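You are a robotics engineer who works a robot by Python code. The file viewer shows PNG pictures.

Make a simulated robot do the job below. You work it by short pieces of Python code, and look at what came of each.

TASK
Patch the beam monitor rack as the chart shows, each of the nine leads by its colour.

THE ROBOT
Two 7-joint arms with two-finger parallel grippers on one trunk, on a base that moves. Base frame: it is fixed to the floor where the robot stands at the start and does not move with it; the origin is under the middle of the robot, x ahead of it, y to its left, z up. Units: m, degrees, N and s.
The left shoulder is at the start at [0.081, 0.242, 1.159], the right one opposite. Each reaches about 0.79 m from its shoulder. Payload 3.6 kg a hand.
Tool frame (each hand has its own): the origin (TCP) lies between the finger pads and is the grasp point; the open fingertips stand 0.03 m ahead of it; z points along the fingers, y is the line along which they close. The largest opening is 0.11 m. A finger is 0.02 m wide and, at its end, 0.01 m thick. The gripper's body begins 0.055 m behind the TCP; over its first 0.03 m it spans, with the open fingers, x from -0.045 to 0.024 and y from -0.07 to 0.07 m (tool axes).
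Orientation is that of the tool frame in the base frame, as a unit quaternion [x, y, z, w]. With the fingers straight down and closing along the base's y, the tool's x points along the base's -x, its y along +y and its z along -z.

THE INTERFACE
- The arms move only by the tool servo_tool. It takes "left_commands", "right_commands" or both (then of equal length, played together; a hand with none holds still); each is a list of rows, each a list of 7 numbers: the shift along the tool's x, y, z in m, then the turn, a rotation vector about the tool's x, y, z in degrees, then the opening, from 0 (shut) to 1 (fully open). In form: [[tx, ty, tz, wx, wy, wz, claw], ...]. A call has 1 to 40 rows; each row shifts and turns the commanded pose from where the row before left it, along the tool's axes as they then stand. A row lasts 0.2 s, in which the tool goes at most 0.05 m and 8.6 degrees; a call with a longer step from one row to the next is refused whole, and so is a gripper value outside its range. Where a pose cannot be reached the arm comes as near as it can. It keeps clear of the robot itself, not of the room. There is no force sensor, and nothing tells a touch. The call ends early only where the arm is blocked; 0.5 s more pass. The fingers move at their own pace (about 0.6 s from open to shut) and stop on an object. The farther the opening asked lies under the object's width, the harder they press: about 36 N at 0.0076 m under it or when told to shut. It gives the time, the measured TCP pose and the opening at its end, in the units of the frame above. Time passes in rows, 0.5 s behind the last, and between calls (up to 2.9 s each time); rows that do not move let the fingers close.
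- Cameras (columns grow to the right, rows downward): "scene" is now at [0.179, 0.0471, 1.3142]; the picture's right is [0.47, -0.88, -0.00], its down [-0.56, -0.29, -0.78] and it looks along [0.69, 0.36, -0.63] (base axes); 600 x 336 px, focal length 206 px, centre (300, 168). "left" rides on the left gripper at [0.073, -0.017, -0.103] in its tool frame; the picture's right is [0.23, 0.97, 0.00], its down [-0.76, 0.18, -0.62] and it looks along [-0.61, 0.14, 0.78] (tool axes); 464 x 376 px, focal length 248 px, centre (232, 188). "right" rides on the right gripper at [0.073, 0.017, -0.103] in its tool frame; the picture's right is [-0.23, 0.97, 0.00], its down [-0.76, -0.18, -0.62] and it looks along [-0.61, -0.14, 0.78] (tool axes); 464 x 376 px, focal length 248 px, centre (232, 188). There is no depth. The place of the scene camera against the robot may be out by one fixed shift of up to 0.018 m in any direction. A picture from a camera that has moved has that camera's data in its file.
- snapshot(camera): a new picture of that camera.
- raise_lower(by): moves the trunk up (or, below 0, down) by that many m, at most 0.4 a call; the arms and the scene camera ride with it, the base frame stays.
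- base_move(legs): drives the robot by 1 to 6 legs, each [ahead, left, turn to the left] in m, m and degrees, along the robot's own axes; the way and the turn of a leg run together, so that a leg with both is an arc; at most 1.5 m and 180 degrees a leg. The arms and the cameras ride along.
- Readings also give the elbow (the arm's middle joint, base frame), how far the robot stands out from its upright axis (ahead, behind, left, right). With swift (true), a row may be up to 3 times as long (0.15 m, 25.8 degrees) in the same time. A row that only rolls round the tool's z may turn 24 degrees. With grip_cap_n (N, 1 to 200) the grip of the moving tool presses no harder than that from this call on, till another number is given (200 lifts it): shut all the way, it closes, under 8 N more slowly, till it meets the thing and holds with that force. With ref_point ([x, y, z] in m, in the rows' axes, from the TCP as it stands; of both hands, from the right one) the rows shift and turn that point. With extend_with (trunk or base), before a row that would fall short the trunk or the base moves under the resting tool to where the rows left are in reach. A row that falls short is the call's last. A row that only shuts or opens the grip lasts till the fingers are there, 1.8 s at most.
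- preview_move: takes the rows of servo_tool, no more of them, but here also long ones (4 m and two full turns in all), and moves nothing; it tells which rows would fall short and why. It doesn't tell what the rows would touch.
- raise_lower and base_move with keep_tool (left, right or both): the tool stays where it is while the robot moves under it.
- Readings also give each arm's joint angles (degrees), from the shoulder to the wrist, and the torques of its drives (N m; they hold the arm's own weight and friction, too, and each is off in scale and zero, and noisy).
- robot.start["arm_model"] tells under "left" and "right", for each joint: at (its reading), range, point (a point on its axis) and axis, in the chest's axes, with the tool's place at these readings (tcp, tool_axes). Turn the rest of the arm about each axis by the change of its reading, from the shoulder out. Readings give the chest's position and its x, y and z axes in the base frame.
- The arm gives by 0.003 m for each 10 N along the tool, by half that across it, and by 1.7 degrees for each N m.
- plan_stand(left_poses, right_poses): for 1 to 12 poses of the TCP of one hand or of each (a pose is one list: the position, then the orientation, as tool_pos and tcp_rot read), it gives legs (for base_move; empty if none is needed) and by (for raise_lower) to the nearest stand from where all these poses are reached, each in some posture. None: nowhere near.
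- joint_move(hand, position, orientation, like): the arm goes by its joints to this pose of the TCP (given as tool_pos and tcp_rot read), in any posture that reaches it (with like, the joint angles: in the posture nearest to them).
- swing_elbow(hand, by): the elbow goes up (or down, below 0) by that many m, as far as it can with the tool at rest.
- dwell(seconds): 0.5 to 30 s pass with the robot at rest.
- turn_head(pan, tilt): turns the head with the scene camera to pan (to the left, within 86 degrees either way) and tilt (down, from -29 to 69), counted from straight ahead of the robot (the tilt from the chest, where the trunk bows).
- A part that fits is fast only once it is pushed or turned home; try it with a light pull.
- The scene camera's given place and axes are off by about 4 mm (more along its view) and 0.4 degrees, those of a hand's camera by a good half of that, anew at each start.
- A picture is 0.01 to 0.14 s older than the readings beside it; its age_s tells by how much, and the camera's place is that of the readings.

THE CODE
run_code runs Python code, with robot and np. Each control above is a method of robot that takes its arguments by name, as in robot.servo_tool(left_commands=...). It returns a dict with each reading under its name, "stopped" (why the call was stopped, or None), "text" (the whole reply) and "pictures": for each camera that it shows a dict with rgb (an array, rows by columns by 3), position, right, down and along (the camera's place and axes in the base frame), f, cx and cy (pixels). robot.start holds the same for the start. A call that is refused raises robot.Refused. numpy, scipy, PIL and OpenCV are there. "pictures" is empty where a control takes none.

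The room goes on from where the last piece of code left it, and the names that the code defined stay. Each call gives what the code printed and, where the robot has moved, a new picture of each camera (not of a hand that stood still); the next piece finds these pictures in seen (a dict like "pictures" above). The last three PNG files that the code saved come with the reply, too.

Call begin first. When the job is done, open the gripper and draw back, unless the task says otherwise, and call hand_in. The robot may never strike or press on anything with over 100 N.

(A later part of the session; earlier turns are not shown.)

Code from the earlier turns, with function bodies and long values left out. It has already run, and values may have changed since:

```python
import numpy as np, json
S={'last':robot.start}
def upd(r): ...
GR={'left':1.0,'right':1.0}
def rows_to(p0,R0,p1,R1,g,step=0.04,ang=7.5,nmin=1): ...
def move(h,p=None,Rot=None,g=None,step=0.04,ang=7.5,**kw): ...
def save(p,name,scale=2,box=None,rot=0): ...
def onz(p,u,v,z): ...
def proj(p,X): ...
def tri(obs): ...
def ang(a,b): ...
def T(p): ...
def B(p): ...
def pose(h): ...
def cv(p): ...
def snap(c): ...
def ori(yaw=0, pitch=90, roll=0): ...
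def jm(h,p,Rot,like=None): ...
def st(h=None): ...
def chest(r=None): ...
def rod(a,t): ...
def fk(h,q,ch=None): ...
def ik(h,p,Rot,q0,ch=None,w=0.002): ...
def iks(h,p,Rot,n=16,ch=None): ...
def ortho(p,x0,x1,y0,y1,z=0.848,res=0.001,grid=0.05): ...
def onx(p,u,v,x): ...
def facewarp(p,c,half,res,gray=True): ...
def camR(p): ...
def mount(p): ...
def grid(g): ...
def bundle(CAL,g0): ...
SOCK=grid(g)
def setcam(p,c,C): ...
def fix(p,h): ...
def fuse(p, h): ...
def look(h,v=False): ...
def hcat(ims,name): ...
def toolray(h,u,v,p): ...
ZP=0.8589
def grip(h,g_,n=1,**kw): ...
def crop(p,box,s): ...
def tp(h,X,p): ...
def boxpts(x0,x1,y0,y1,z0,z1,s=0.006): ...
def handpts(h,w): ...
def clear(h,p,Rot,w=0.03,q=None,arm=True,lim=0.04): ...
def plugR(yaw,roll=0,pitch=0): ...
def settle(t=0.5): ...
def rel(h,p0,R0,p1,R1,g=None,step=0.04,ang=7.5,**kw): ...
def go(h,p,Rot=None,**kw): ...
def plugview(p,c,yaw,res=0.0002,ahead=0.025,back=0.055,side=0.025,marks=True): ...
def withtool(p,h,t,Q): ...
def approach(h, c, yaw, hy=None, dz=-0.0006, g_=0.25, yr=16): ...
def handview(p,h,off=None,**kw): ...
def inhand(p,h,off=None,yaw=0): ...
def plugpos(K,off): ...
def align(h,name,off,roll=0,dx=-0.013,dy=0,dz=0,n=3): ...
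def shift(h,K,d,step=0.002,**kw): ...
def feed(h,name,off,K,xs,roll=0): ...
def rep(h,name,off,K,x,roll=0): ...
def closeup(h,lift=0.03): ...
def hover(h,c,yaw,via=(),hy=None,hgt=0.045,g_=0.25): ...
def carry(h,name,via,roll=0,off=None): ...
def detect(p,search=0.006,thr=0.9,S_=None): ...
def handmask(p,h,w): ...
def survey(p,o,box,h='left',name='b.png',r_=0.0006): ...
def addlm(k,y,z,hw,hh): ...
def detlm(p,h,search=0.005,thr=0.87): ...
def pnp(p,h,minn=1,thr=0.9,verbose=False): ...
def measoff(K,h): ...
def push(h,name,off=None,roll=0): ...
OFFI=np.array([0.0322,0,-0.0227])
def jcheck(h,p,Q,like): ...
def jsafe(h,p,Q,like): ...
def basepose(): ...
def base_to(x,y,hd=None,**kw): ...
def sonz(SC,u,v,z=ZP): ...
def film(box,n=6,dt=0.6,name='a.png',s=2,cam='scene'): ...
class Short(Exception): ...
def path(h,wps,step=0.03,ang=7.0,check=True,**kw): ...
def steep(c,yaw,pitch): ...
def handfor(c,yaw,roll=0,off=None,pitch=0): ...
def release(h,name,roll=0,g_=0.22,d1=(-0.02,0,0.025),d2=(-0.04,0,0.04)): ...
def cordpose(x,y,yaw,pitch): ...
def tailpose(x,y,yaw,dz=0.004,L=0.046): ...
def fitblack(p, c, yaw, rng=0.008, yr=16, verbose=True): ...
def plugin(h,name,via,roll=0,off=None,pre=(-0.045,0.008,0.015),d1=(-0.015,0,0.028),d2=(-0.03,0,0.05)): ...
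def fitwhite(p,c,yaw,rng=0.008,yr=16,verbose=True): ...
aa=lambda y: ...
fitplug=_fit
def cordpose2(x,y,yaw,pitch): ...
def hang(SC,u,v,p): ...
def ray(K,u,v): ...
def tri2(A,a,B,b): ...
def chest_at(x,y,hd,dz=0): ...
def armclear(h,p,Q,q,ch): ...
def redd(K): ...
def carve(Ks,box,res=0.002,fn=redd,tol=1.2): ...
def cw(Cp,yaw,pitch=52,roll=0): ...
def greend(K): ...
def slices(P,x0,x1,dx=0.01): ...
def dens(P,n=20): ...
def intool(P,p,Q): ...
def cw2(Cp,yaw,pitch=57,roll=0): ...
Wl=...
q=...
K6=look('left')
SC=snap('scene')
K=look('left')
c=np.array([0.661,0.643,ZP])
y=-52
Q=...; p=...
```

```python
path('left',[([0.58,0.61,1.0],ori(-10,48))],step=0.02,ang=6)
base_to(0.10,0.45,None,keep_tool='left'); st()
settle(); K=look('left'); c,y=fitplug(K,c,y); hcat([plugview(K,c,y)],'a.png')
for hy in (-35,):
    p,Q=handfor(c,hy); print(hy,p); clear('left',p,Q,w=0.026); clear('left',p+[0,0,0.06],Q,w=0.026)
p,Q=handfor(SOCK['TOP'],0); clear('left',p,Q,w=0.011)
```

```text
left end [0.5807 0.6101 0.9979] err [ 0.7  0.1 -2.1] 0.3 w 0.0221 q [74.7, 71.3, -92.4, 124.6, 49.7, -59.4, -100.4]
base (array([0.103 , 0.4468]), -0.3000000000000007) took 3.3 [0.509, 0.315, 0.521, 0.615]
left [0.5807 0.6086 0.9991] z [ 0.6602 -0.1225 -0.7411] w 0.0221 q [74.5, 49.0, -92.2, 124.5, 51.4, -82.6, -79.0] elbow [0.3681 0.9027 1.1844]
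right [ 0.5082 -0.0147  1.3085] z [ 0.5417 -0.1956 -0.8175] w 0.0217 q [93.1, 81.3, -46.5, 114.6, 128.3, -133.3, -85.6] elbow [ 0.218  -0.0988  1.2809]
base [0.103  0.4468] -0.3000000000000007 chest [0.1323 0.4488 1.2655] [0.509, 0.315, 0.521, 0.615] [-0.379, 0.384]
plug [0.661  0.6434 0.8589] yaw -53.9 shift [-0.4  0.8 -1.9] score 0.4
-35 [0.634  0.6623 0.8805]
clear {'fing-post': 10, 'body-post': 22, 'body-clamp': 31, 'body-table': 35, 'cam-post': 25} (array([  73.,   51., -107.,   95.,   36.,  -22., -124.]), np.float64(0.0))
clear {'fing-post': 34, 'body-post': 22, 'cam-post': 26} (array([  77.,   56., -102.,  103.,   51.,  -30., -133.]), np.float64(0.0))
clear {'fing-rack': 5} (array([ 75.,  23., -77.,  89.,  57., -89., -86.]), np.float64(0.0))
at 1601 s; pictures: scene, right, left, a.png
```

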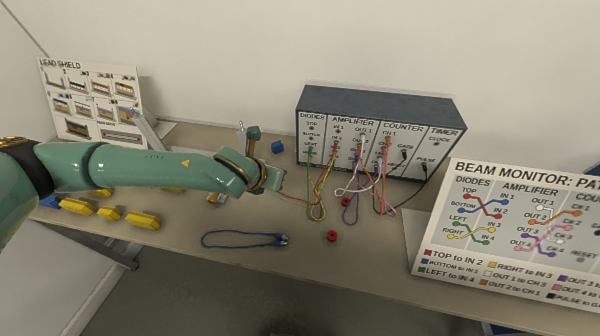

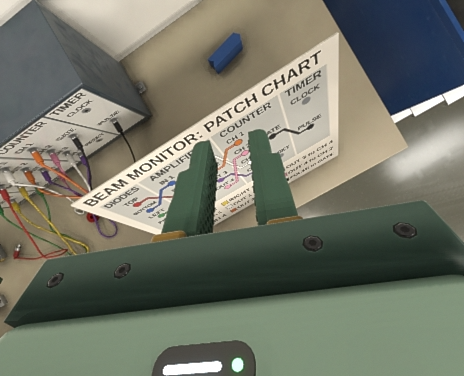

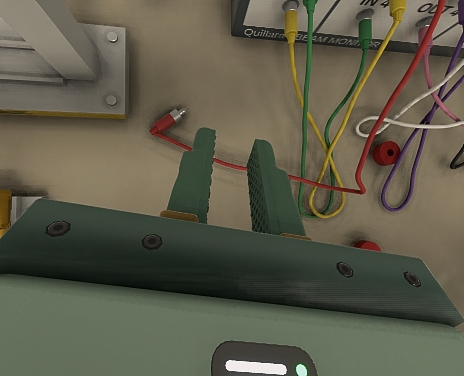

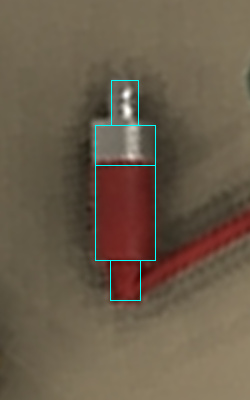

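```python
GR['left']=0.24
p,Q=handfor(c,-36)
path('left',[(p+[-0.01,-0.01,0.085],Q),(p+[0,0,0.045],Q)],step=0.015,ang=5)
c,y,K=approach('left',c,y,g_=0.24,yr=8,hy=-36)
```

```text
left end [0.6345 0.6649 0.9233] err [ 0.2  2.1 -2.2] 0.1 w 0.026 q [74.7, 55.0, -101.5, 100.6, 51.1, -27.4, -136.4]
h 0.03 tool-aim [-0.2 -1.1  1.7] n 0 plug [0.6616 0.6444 0.8589] yaw -52.3 shift [-0.4  0.6  1.6] score 0.4
h 0.01 tool-aim [ 0.6 -0.3  0.7] n 0 plug [0.6621 0.645  0.8589] yaw -52.0 shift [-0.2  0.7  0.3] score 0.4
h 0.004 tool-aim [ 0.2 -0.1  0.1] n 0 
h 0.0 tool-aim [-0.2 -0.2  0.1] n 0
at 1608 s; pictures: scene, left, a.png
```

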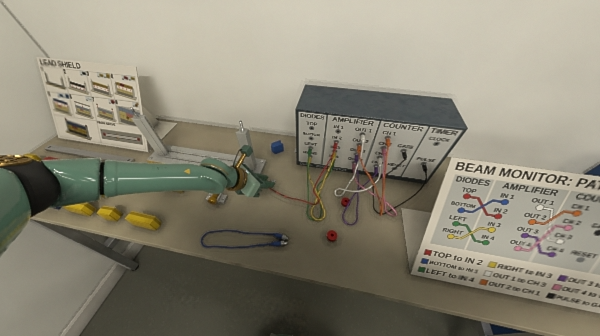

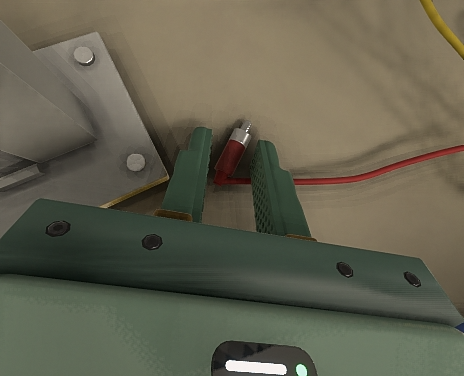

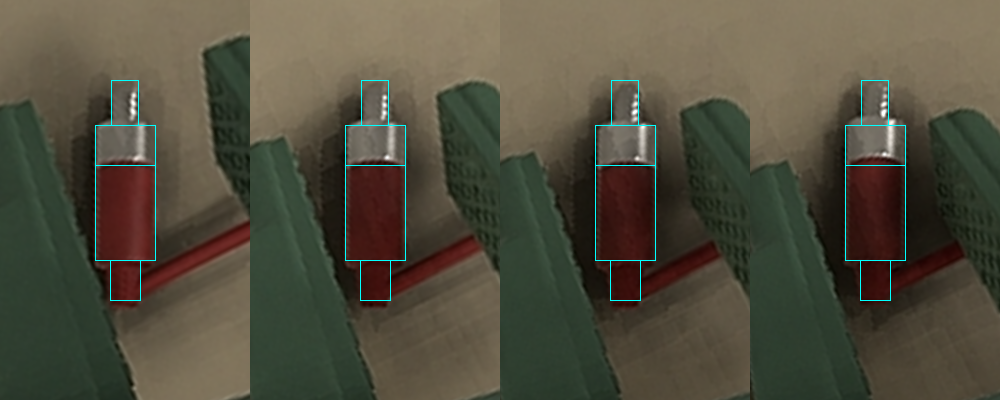

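```python
for g_ in (0.2,0.16): grip('left',g_,2)
K=closeup('left'); off=measoff(K,'left'); print(off)
```

```text
width 0.0109 grasp z 0.879106453810181 0.8786956805917149
in-hand shift mm 4.3 edge 0.192
[ 0.0365  0.     -0.0227]
at 1613 s; pictures: scene, left, b.png
```

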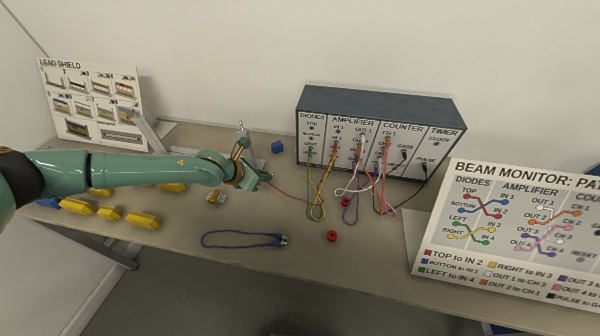

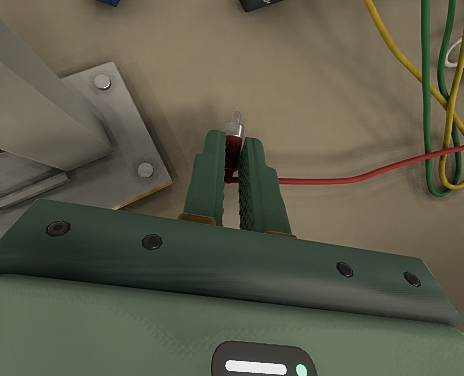

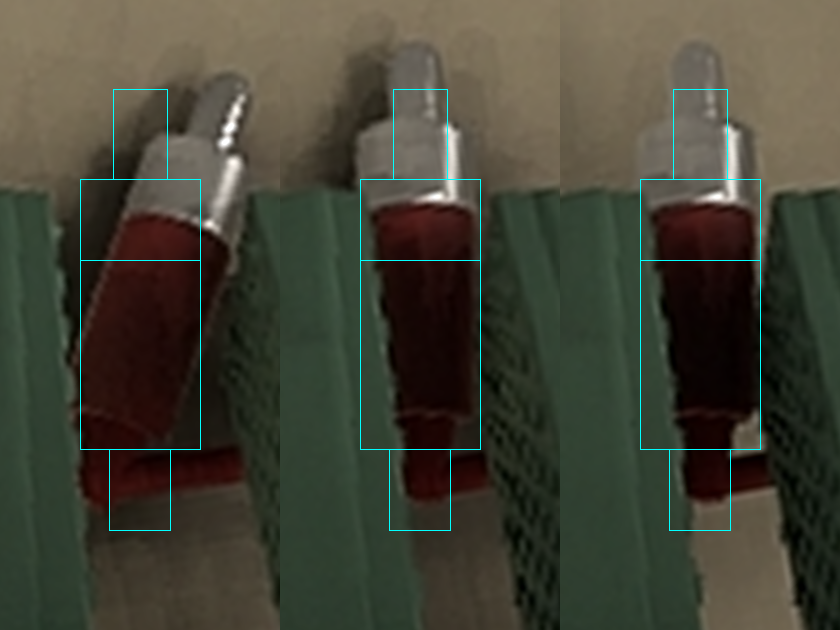

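```python
off=OFFI+[0.0044,0,-0.0003]
K,ok=plugin('left','TOP',[([0.615,0.635,0.96],ori(-25,45)),([0.62,0.58,1.04],ori(0,45))],roll=0,off=off)
SC=snap('scene'); save(SC,'c.png',5,box=(190,90,400,260))
```

```text
in-hand shift mm 4.3 edge 0.193
left end [0.7003 0.54   1.0493] err [3.4 3.  1. ] 0.5 w 0.0109 q [78.6, 26.2, -82.9, 95.7, 59.5, -90.2, -79.4]
aligned [-13.35   0.3   -0.63] n 10 ang 0.37
in-hand shift mm 4.3 edge 0.182
seat 0.29 pull moved 0.1
-10.0>(-9.8 -0.8 -0.6)n11 -8.0>(-8.9 -0.2 -0.2)n11 -6.0>(-7.5 -0.2 -0.2)n11 -4.0>(-6.8 -0.3 -0.3)n11 -2.0>(-5.6 -0.2 -0.3)n10 0.0>(-4.7 -0.2 -0.3)n8 2.0>(-3.6 -0.2 -0.2)n8 4.0>(0.0 -0.2 -0.2)n9 6.0>(0.3 -0.2 -0.2)n9 0.3>(0.2 -0.2 -0.2)n9 -1.5>(0.2 -0.2 -0.2)n9 2.9>(0.2 -0.2 -0.2)n9 0.6>(0.2 -0.2 -0.2)n9
TOP OK
at 1642 s; pictures: scene, left, a.png, b.png, c.png
```

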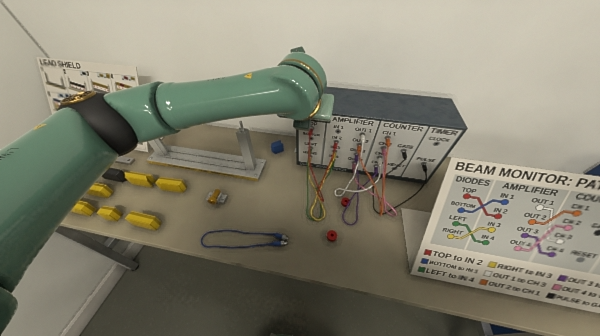

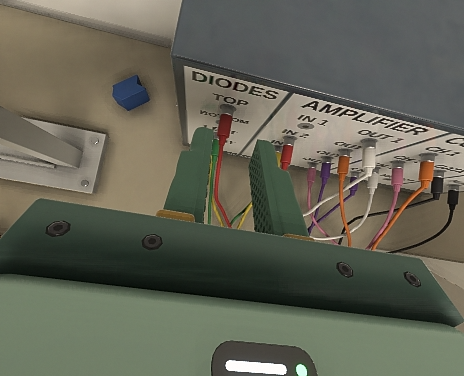

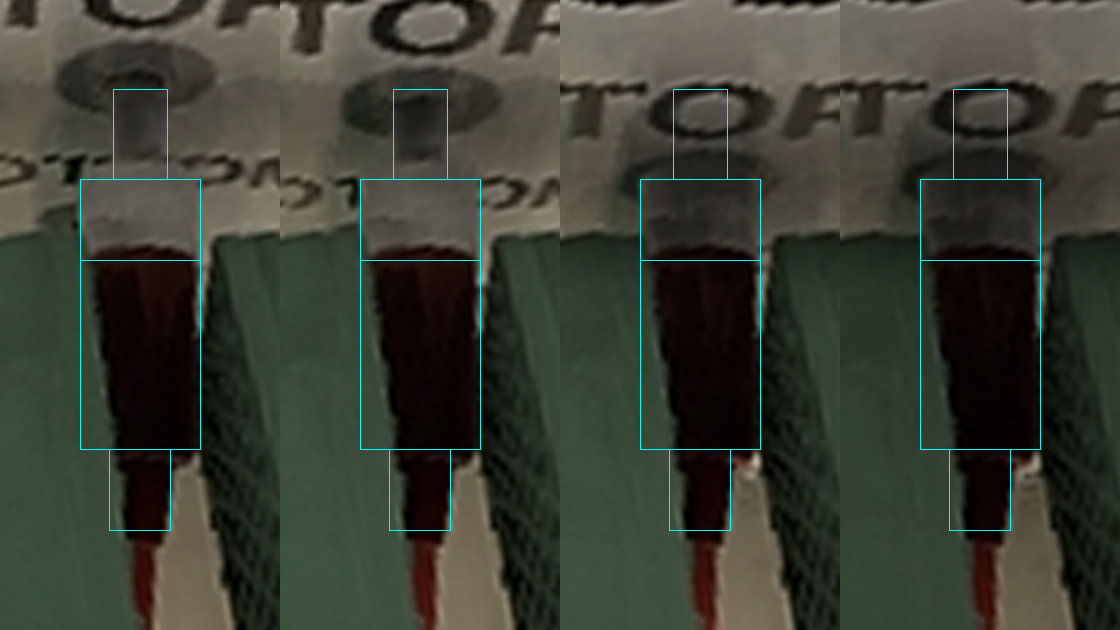

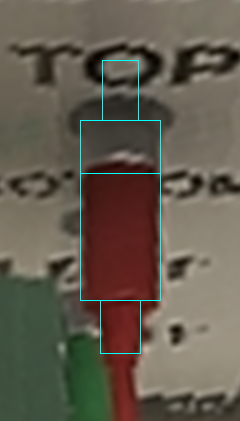

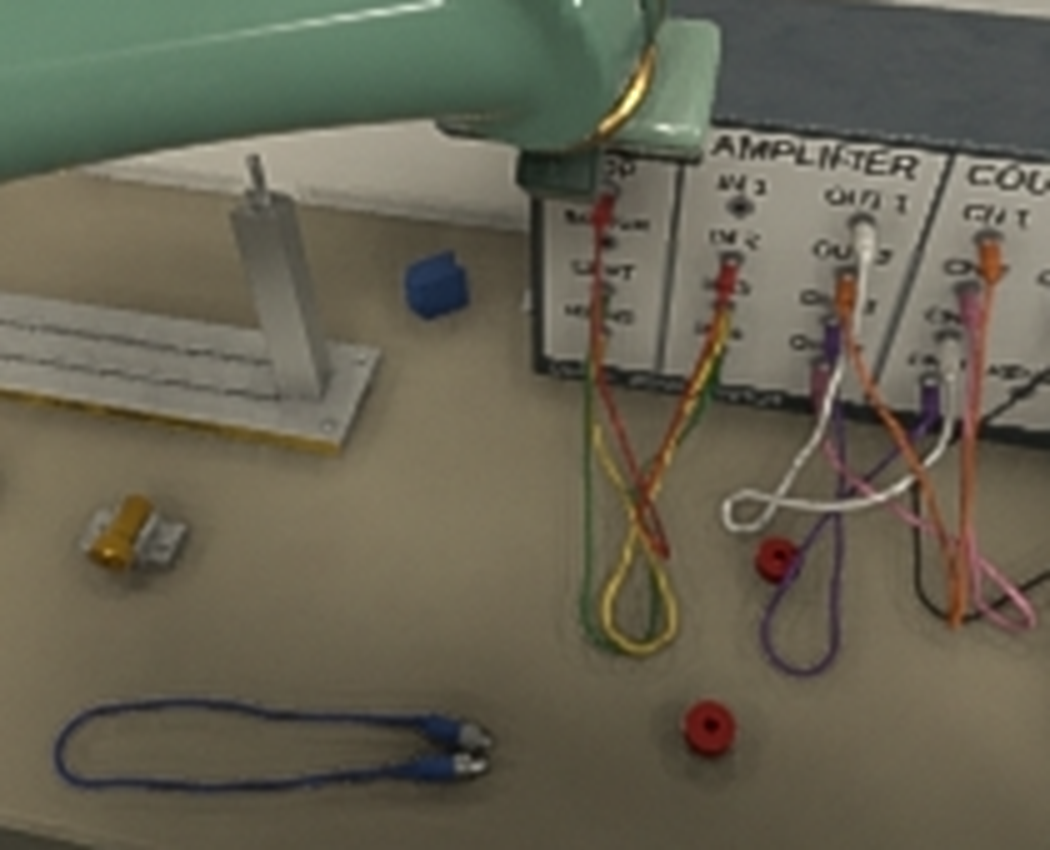

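```python
GR['left']=0.3
path('left',[([0.60,0.55,1.13],ori(0,48)),([0.53,0.60,1.06],ori(-30,55))],step=0.025)
q=None
for pp,QQ in [([0.48,0.63,0.97],ori(-60,52)),cordpose(0.478,0.62,-78,50),cordpose(0.478,0.62,-70,50),handfor([0.463,0.556,ZP],-70)]: q=clear('left',pp,QQ,w=0.011,q=q)
settle(); K=look('left'); ortho(K,0.38,0.62,0.50,0.84,z=0.856,res=0.0005,grid=0.02).save('a.png')
```

```text
left end [0.5274 0.5999 1.0633] err [-2.6 -0.1  3.3] 0.2 w 0.0323 q [74.1, 55.4, -76.9, 134.7, 76.8, -85.4, -104.5]
clear {} (array([  71.,   69.,  -95.,  130.,   72.,  -43., -161.]), np.float64(0.0))
clear {} (array([  98.,   49., -147.,  113.,   54.,   -0., -172.]), np.float64(0.069))
clear {} (array([  97.,   51., -145.,  115.,    4.,   -6., -114.]), np.float64(0.0))
clear {'body-table': 35} (array([  83.,   54., -130.,  119.,   13.,  -13., -126.]), np.float64(0.0))
at 1645 s; pictures: scene, left, a.png
```

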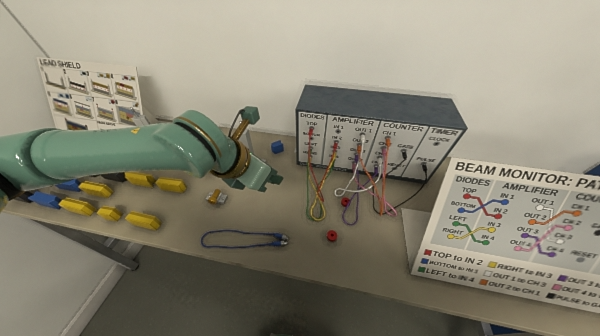

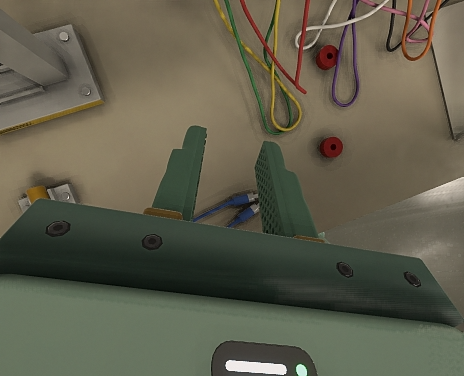

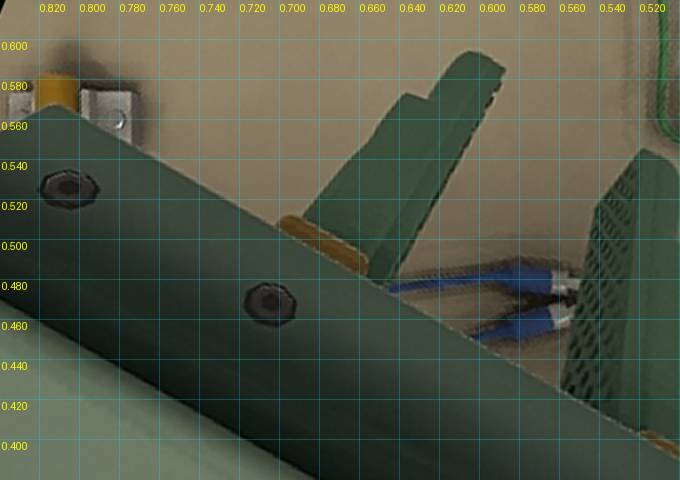

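```python
ch0=chest()
T1=[cordpose(0.476,0.625,-78,50),cordpose(0.50,0.62,-60,50),handfor([0.463,0.556,ZP],-72),(np.array([0.47,0.60,1.05]),ori(-60,45)),(np.array([0.49,0.62,1.2]),ori(-45,45)),(np.array([0.51,0.66,1.42]),ori(-30,45)),handfor(SOCK['BOTTOM'],0,-42),handfor(SOCK['IN1'],0,0)]
for stand in [(0.10,0.55,0),(0.08,0.60,0),(0.08,0.60,-10),(0.08,0.66,0)]:
    ch=chest_at(*stand); q=np.array(S['last']['left_joint angles']); print(stand)
    for pp,QQ in T1:
        q,e,o=armclear('left',pp,QQ,q,ch); print('  ',np.round(pp,2),np.round(q),round(e,2),o)
clear('left',*handfor(SOCK['BOTTOM'],0,-42),w=0.011)
```

```text
(0.1, 0.55, 0)
   [0.47 0.64 0.88] [  91.   37. -136.  112.   34.  -12. -138.] 0.0 {}
   [0.49 0.63 0.88] [  72.   43. -111.  114.   38.  -36. -129.] 0.0 {}
   [0.45 0.59 0.88] [  75.   38. -118.  115.   27.  -27. -128.] 0.0 {}
   [0.47 0.6  1.05] [  77.   48.  -89.  137.   63.  -61. -126.] 0.0 {}
   [0.49 0.62 1.2 ] [  95.   46.  -73.  139.   93.  -85. -104.] 0.0 {}
   [0.51 0.66 1.42] [ 125.   40.  -66.  112.  131. -109.  -96.] 0.0 {}
   [0.72 0.55 1.  ] [ 66.  20. -77.  82.  39. -44. -74.] 0.0 {'fore-post': 68}
   [0.72 0.46 1.05] [ 81. -10. -84.  55.  56. -85. -83.] 0.0 {}
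(0.08, 0.6, 0)
   [0.47 0.64 0.88] [  89.   28. -131.  106.   44.  -14. -141.] 0.0 {}
   [0.49 0.63 0.88] [  72.   34. -109.  108.   42.  -39. -128.] 0.0 {}
   [0.45 0.59 0.88] [  75.   28. -116.  109.   32.  -29. -127.] 0.0 {}
   [0.47 0.6  1.05] [  79.   37.  -90.  129.   63.  -63. -122.] 0.0 {}
   [0.49 0.62 1.2 ] [  96.   35.  -76.  131.   90.  -86. -101.] 0.0 {}
   [0.51 0.66 1.42] [ 124.   31.  -67.  105.  126. -108.  -94.] 0.0 {}
   [0.72 0.55 1.  ] [ 67.  10. -76.  69.  39. -43. -77.] 0.0 {'fore-post': 68}
   [0.72 0.46 1.05] [ 85. -23. -90.  33.  59. -71. -91.] 0.11 {}
(0.08, 0.6, -10)
   [0.47 0.64 0.88] [  74.   48. -114.  115.   49.  -28. -151.] 0.0 {}
   [0.49 0.63 0.88] [  61.   47.  -99.  116.   37.  -45. -125.] 0.0 {}
   [0.45 0.59 0.88] [  65.   42. -107.  117.   28.  -36. -125.] 0.0 {}
   [0.47 0.6  1.05] [  70.   48.  -83.  138.   60.  -70. -116.] 0.0 {}
   [0.49 0.62 1.2 ] [ 94.  46. -72. 140.  93. -93. -92.] 0.0 {}
   [0.51 0.66 1.42] [ 130.   42.  -70.  113.  131. -113.  -87.] 0.0 {}
   [0.72 0.55 1.  ] [ 64.  25. -74.  83.  35. -49. -65.] 0.0 {'fore-post': 67}
   [0.72 0.46 1.05] [ 81.  -7. -82.  51.  56. -87. -80.] 0.0 {}
(0.08, 0.66, 0)
   [0.47 0.64 0.88] [  77.   25. -114.  102.   60.  -29. -154.] 0.0 {}
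   [0.49 0.63 0.88] [  68.   25. -103.  103.   45.  -46. -127.] 0.0 {}
   [0.45 0.59 0.88] [  72.   19. -112.  103.   36.  -34. -126.] 0.0 {}
   [0.47 0.6  1.05] [  77.   25.  -89.  122.   62.  -69. -116.] 0.0 {}
   [0.49 0.62 1.2 ] [ 96.  23. -76. 124.  88. -91. -95.] 0.0 {}
   [0.51 0.66 1.42] [ 125.   20.  -69.  100.  122. -108.  -90.] 0.0 {}
   [0.72 0.55 1.  ] [ 70.  -1. -80.  58.  37. -41. -73.] 0.0 {'fore-post': 68}
   [0.72 0.46 1.05] [ 84. -23. -90.  38.  55. -68. -88.] 0.49 {}
clear {'fing-rack': 5} (array([ 61.,  35., -70.,  90.,  48., -39., -87.]), np.float64(0.0))
at 1645 s; pictures: none, as the robot has not moved
```

```python
base_to(0.09,0.59,-5,keep_tool='left'); 
upd(robot.turn_head(pan=0,tilt=48))
GR['left']=0.45
path('left',[([0.47,0.66,0.97],ori(-70,52))],step=0.025); st()
settle(); K=look('left'); ortho(K,0.42,0.54,0.52,0.70,z=0.856,res=0.00025,grid=0.01).save('a.png')
```

```text
base (array([0.0852, 0.5966]), -5.0) took 4.6 [0.472, 0.325, 0.442, 0.615]
left end [0.4692 0.6602 0.9697] err [-0.8  0.2 -0.3] 0.5 w 0.0495 q [62.6, 54.0, -85.2, 129.0, 68.1, -55.6, -150.9]
left [0.4692 0.6602 0.9697] z [ 0.2074 -0.5842 -0.7846] w 0.0495 q [62.6, 54.0, -85.2, 129.0, 68.1, -55.6, -150.9] elbow [0.3575 1.0492 1.1538]
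right [0.4563 0.0985 1.3086] z [ 0.5246 -0.2415 -0.8164] w 0.0217 q [92.8, 81.4, -46.5, 114.7, 128.0, -132.8, -85.9] elbow [0.159  0.0343 1.284 ]
base [0.0852 0.5966] -4.899999999999999 chest [0.1192 0.5912 1.2676] [0.442, 0.325, 0.541, 0.615] [-0.38, 0.383]
at 1652 s; pictures: scene, right, left, a.png
```

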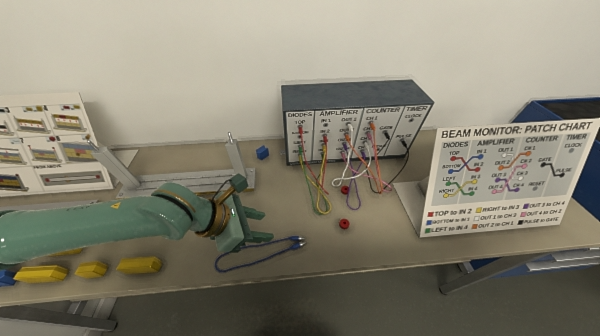

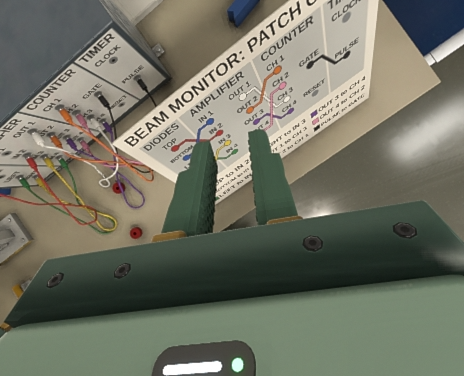

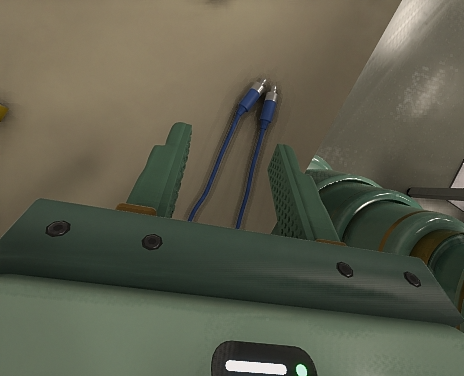

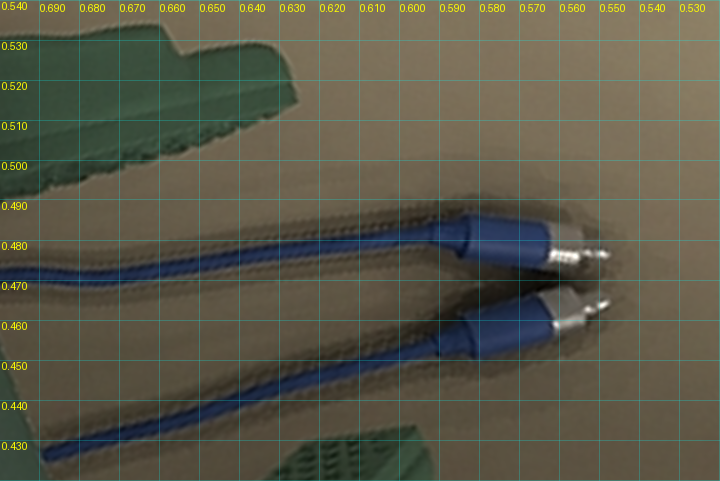

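```python
p,Q=cordpose(0.478,0.620,-78,50); clear('left',p,Q,w=0.013)
GR['left']=0.12
path('left',[(p+[0,0,0.03],Q)],step=0.02); settle(); K=look('left')
path('left',[(p+[0,0,0.0005],Q)],step=0.008); settle(); K0=look('left')
print(grip('left',0.01,3))
p1,Q1=cordpose(0.502,0.628,-62,50)
path('left',[(p1+[0,0,0.002],Q1)],step=0.006,ang=3); settle(); K1=look('left')
grip('left',0.07,2); grip('left',0.14,2)
path('left',[(p1+[0,0,0.03],Q1)],step=0.008)
GR['left']=0.4
path('left',[([0.47,0.65,0.96],ori(-70,50))],step=0.02)
settle(); K=look('left'); ortho(K,0.42,0.56,0.52,0.70,z=0.857,res=0.00025,grid=0.01).save('a.png')
save(K0,'b.png',1); 
```

```text
clear {} (array([  72.,   43., -111.,  112.,   57.,  -29., -159.]), np.float64(0.0))
left end [0.4756 0.6333 0.9111] err [0.3 0.2 0.8] 0.5 w 0.0133 q [59.1, 46.9, -89.2, 116.7, 68.0, -45.6, -168.3]
left end [0.4758 0.6327 0.8807] err [ 0.6 -0.4 -0.1] 0.4 w 0.0133 q [55.9, 45.4, -90.1, 112.2, 65.5, -41.2, -171.2]
0.0021
left end [0.4941 0.641  0.8832] err [-1.6  1.2  0.9] 0.1 w 0.0021 q [48.6, 45.4, -82.3, 114.9, 49.3, -49.0, -146.5]
left end [0.4956 0.6397 0.9125] err [-0.1 -0.1  2.2] 0.1 w 0.0154 q [51.7, 46.3, -81.8, 118.6, 53.0, -52.9, -144.4]
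left end [0.4689 0.6493 0.9575] err [-1.1 -0.7 -2.5] 0.6 w 0.0446 q [58.0, 52.1, -83.3, 127.8, 62.8, -54.5, -150.6]
at 1664 s; pictures: scene, left, a.png, b.png
```

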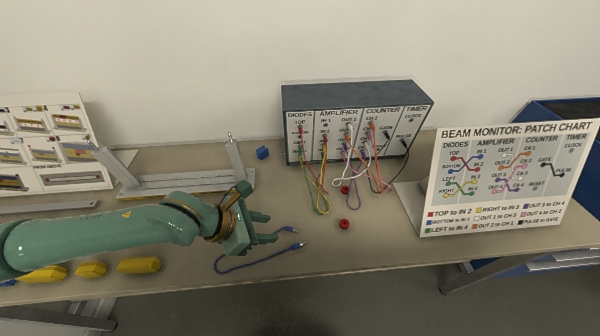

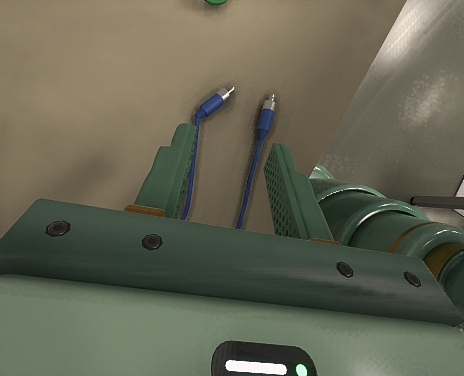

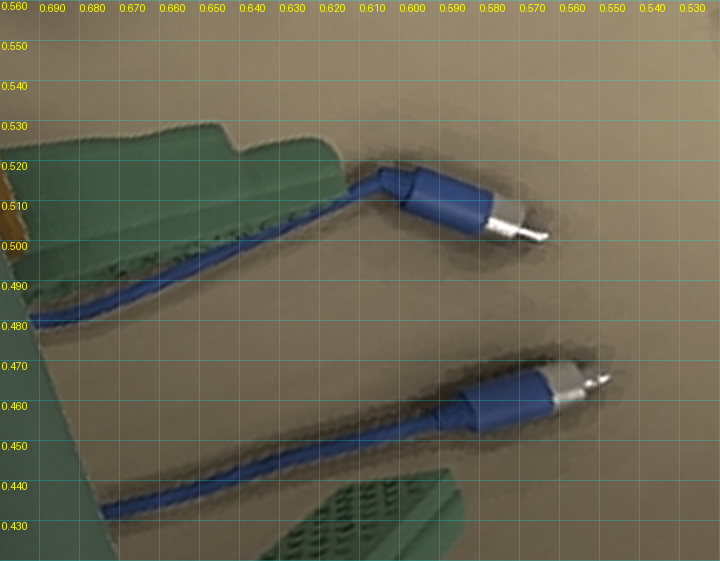

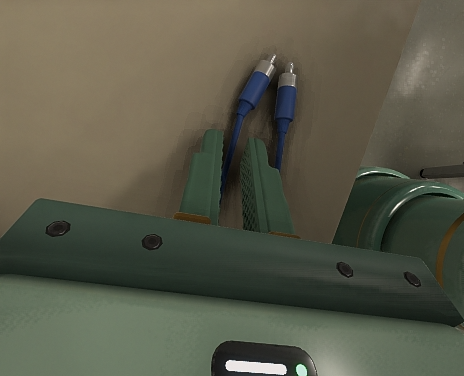

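```python
c,y=fitplug(K,[0.4645,0.5545,ZP],-76)
GR['left']=0.22
p,Q=handfor(c,y); clear('left',p,Q,w=0.024)
path('left',[(p+[0,0,0.045],Q)],step=0.015,ang=5)
c,y,K=approach('left',c,y,g_=0.22,yr=8)
```

```text
plug [0.4649 0.5563 0.8589] yaw -74.5 shift [-1.7  0.4  1.5] score 0.41
clear {'body-table': 35} (array([  61.,   39., -102.,  113.,   41.,  -35., -144.]), np.float64(0.0))
left end [0.4582 0.5891 0.9228] err [ 2.1  1.1 -2.7] 0.2 w 0.0245 q [52.2, 41.8, -84.0, 119.7, 55.3, -48.2, -155.0]
h 0.03 tool-aim [0.4 0.6 1.9] n 0 plug [0.4635 0.5568 0.8589] yaw -74.0 shift [-0.8 -1.4  0.5] score 0.46
h 0.01 tool-aim [ 0.4 -0.4  0.3] n 0 plug [0.4634 0.558  0.8589] yaw -73.3 shift [-1.2  0.   0.7] score 0.43
h 0.004 tool-aim [-0.3 -0.2  0.3] n 0 
h 0.0 tool-aim [-0.5 -0.1 -0.3] n 0
at 1670 s; pictures: scene, left, a.png
```

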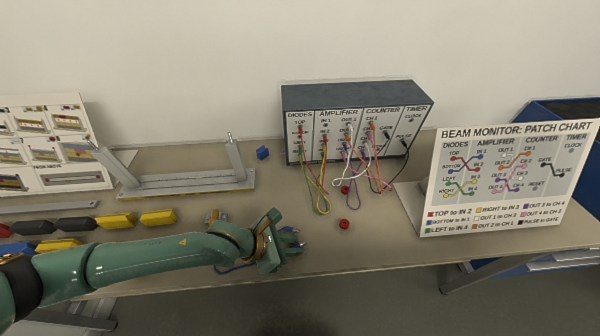

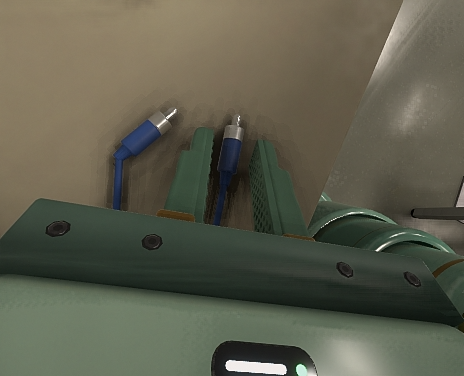

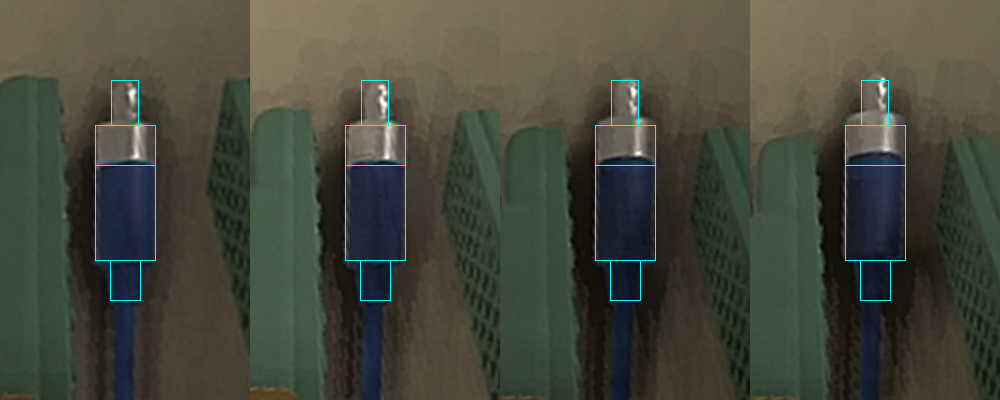

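```python
K=closeup('left'); off=measoff(K,'left'); print(off)
```

```text
width 0.0105 grasp z 0.8786448361712944 0.8781448361712944
in-hand shift mm 3.1 edge 0.168
[ 0.0353  0.     -0.0227]
at 1674 s; pictures: scene, left, b.png
```

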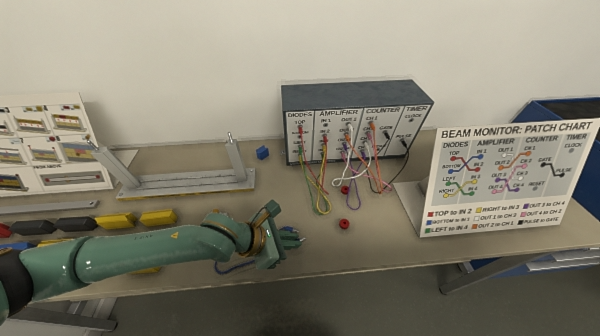

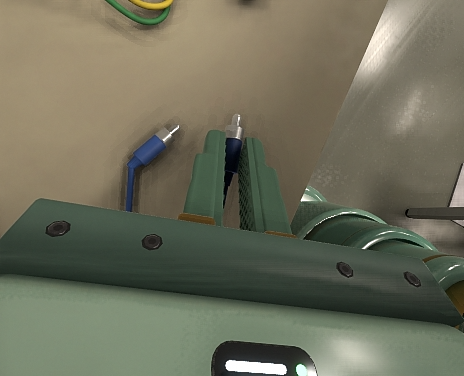

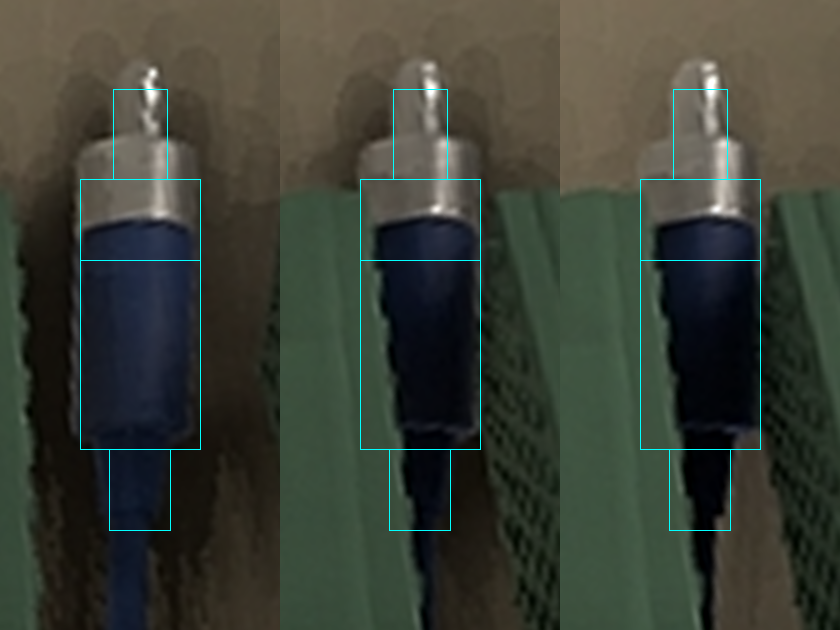

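```python
Wl=[([0.47,0.62,1.0],ori(-66,45)),([0.495,0.65,1.10],ori(-55,45)),([0.51,0.66,1.20],ori(-45,45)),([0.52,0.65,1.32],ori(-30,45)),([0.53,0.64,1.43],ori(-15,45))]
q=None
for pp,QQ in Wl: q=clear('left',pp,QQ,w=0.011,q=q)
path('left',Wl[:3],step=0.015,ang=4)
SC=snap('scene'); save(SC,'a.png',4,box=(170,110,390,300))
path('left',Wl[3:],step=0.015,ang=4)
upd(robot.dwell(seconds=1.5))
SC=snap('scene'); save(SC,'b.png',3,box=(150,0,420,300))
```

```text
clear {} (array([  64.,   49.,  -85.,  132.,   58.,  -56., -137.]), np.float64(0.0))
clear {} (array([  77.,   54.,  -78.,  138.,   74.,  -69., -122.]), np.float64(0.0))
clear {} (array([  92.,   51.,  -71.,  137.,   93.,  -85., -107.]), np.float64(0.0))
clear {} (array([ 116.,   41.,  -73.,  125.,  113., -102.,  -86.]), np.float64(0.0))
clear {} (array([ 134.,   30.,  -77.,  105.,  129., -116.,  -74.]), np.float64(0.0))
left end [0.5088 0.6595 1.2011] err [-1.2 -0.5  1.1] 0.2 w 0.0105 q [89.0, 50.2, -66.6, 137.4, 94.5, -88.6, -105.9]
left end [0.5284 0.6378 1.4295] err [-1.6 -2.2 -0.5] 0.5 w 0.0105 q [133.9, 29.4, -76.2, 104.9, 128.8, -116.9, -73.0]
at 1685 s; pictures: scene, left, a.png, b.png
```

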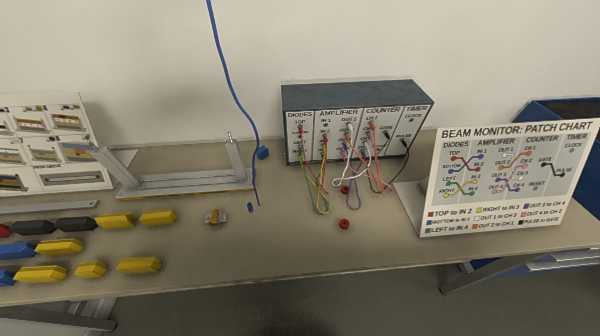

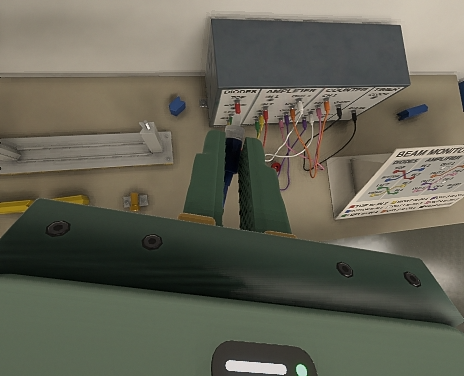

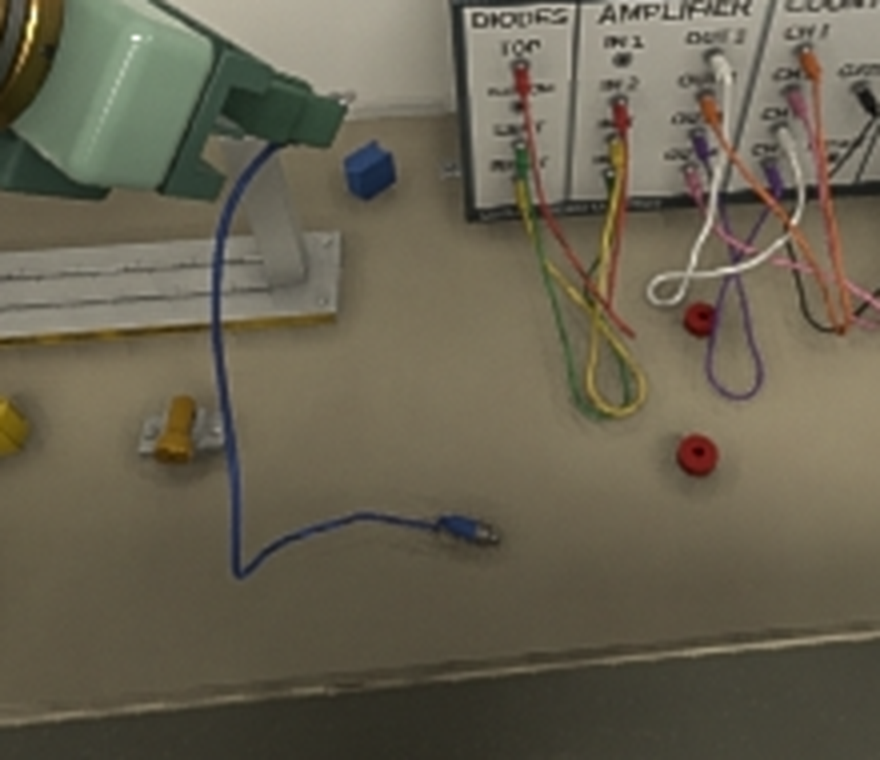

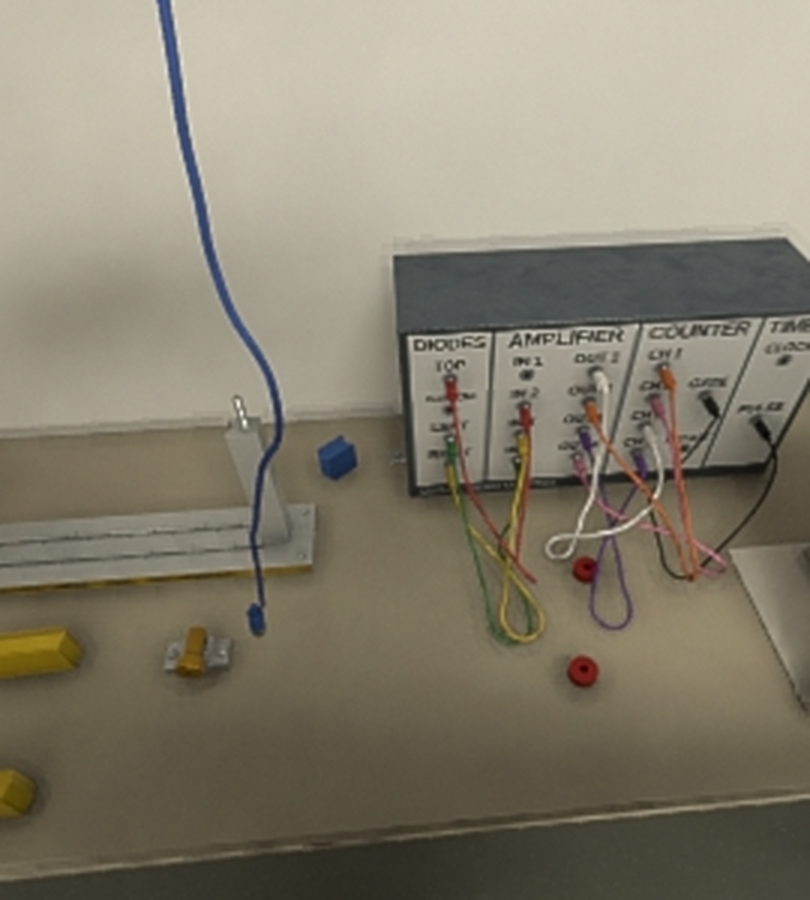

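```python
base_to(0.10,0.47,0,keep_tool='left')
upd(robot.turn_head(pan=10,tilt=48))
Wl=[([0.61,0.66,1.42],ori(0,45)),([0.62,0.665,1.38],ori(0,45))]
q=None
for pp,QQ in Wl: q=clear('left',pp,QQ,w=0.011,q=q)
path('left',Wl,step=0.01,ang=3)
upd(robot.dwell(seconds=3))
SC=snap('scene'); save(SC,'b.png',3,box=(150,0,420,300))
```

```text
base (array([0.1061, 0.4703]), -0.5) took 7.9 [0.455, 0.316, 0.515, 0.615]
clear {} (array([ 129.,   40.,  -79.,   99.,  122., -118.,  -83.]), np.float64(0.0))
clear {} (array([ 123.,   43.,  -79.,  104.,  116., -114.,  -83.]), np.float64(0.0))
left end [0.6207 0.6646 1.3795] err [ 0.7 -0.4 -0.5] 0.2 w 0.0105 q [121.6, 42.5, -76.2, 103.8, 115.7, -115.8, -82.1]
at 1701 s; pictures: scene, right, left, b.png
```

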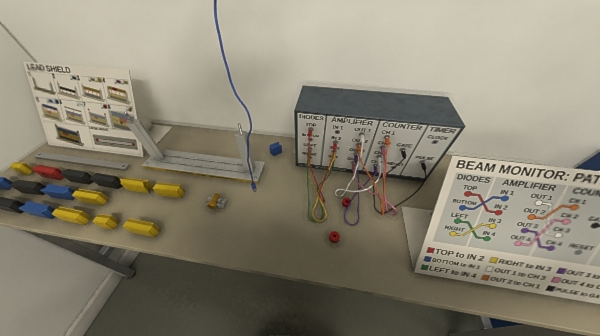

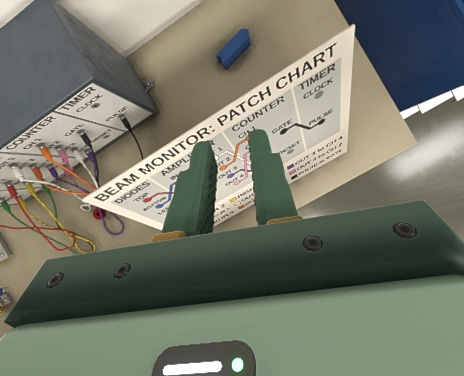

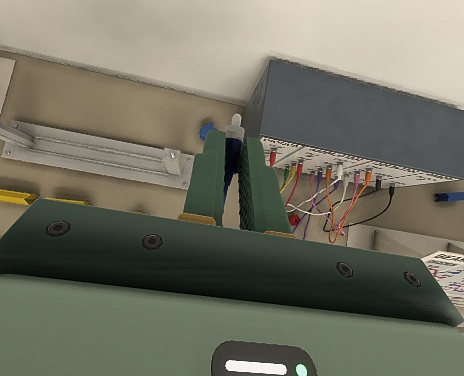

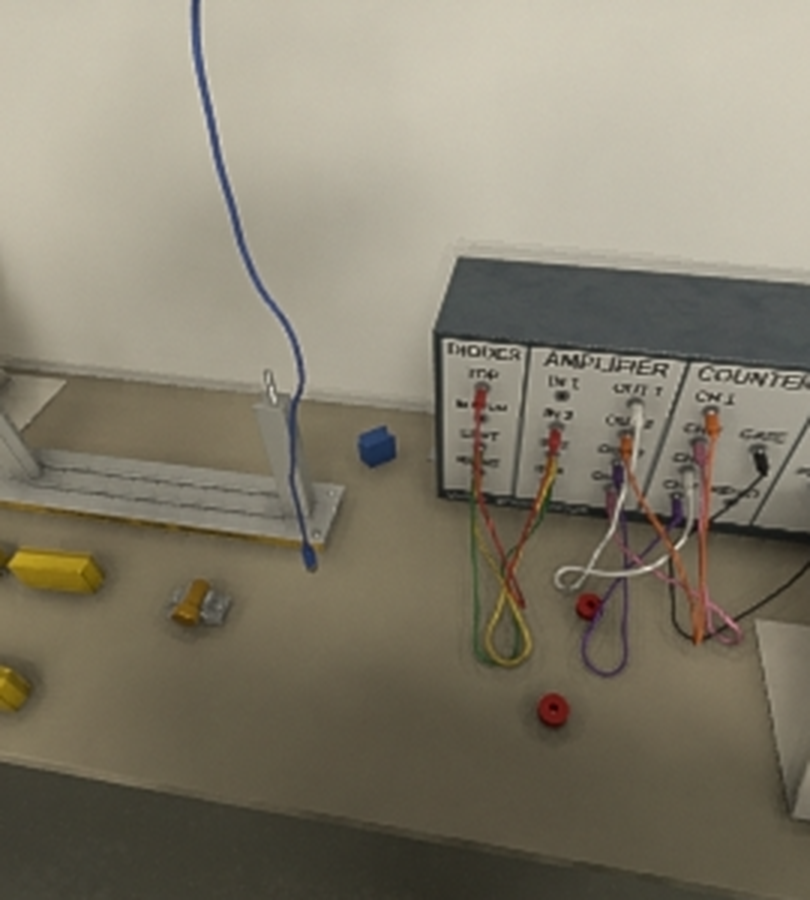

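```python
print(hang(SC,150+311/3,572/3,np.array([0.60,0.67,0])))
Wl=[([0.625,0.665,1.335],ori(0,45)),([0.615,0.645,1.29],ori(0,45)),([0.605,0.61,1.22],ori(0,45))]
path('left',Wl,step=0.009,ang=3)
SC=snap('scene'); save(SC,'a.png',4,box=(180,60,380,270))
path('left',[([0.605,0.585,1.15],ori(0,45))],step=0.009,ang=3)
SC=snap('scene'); save(SC,'b.png',4,box=(180,60,380,270))
```

```text
[0.5896 0.6875 0.8818]
left end [0.6069 0.6074 1.2219] err [ 1.9 -2.6  1.9] 0.3 w 0.0105 q [106.0, 40.5, -84.1, 121.5, 94.4, -108.6, -65.1]
left end [0.6043 0.5877 1.1506] err [-0.7  2.7  0.6] 0.6 w 0.0105 q [98.1, 37.0, -89.4, 123.4, 82.3, -107.4, -58.2]
at 1710 s; pictures: scene, left, a.png, b.png
```

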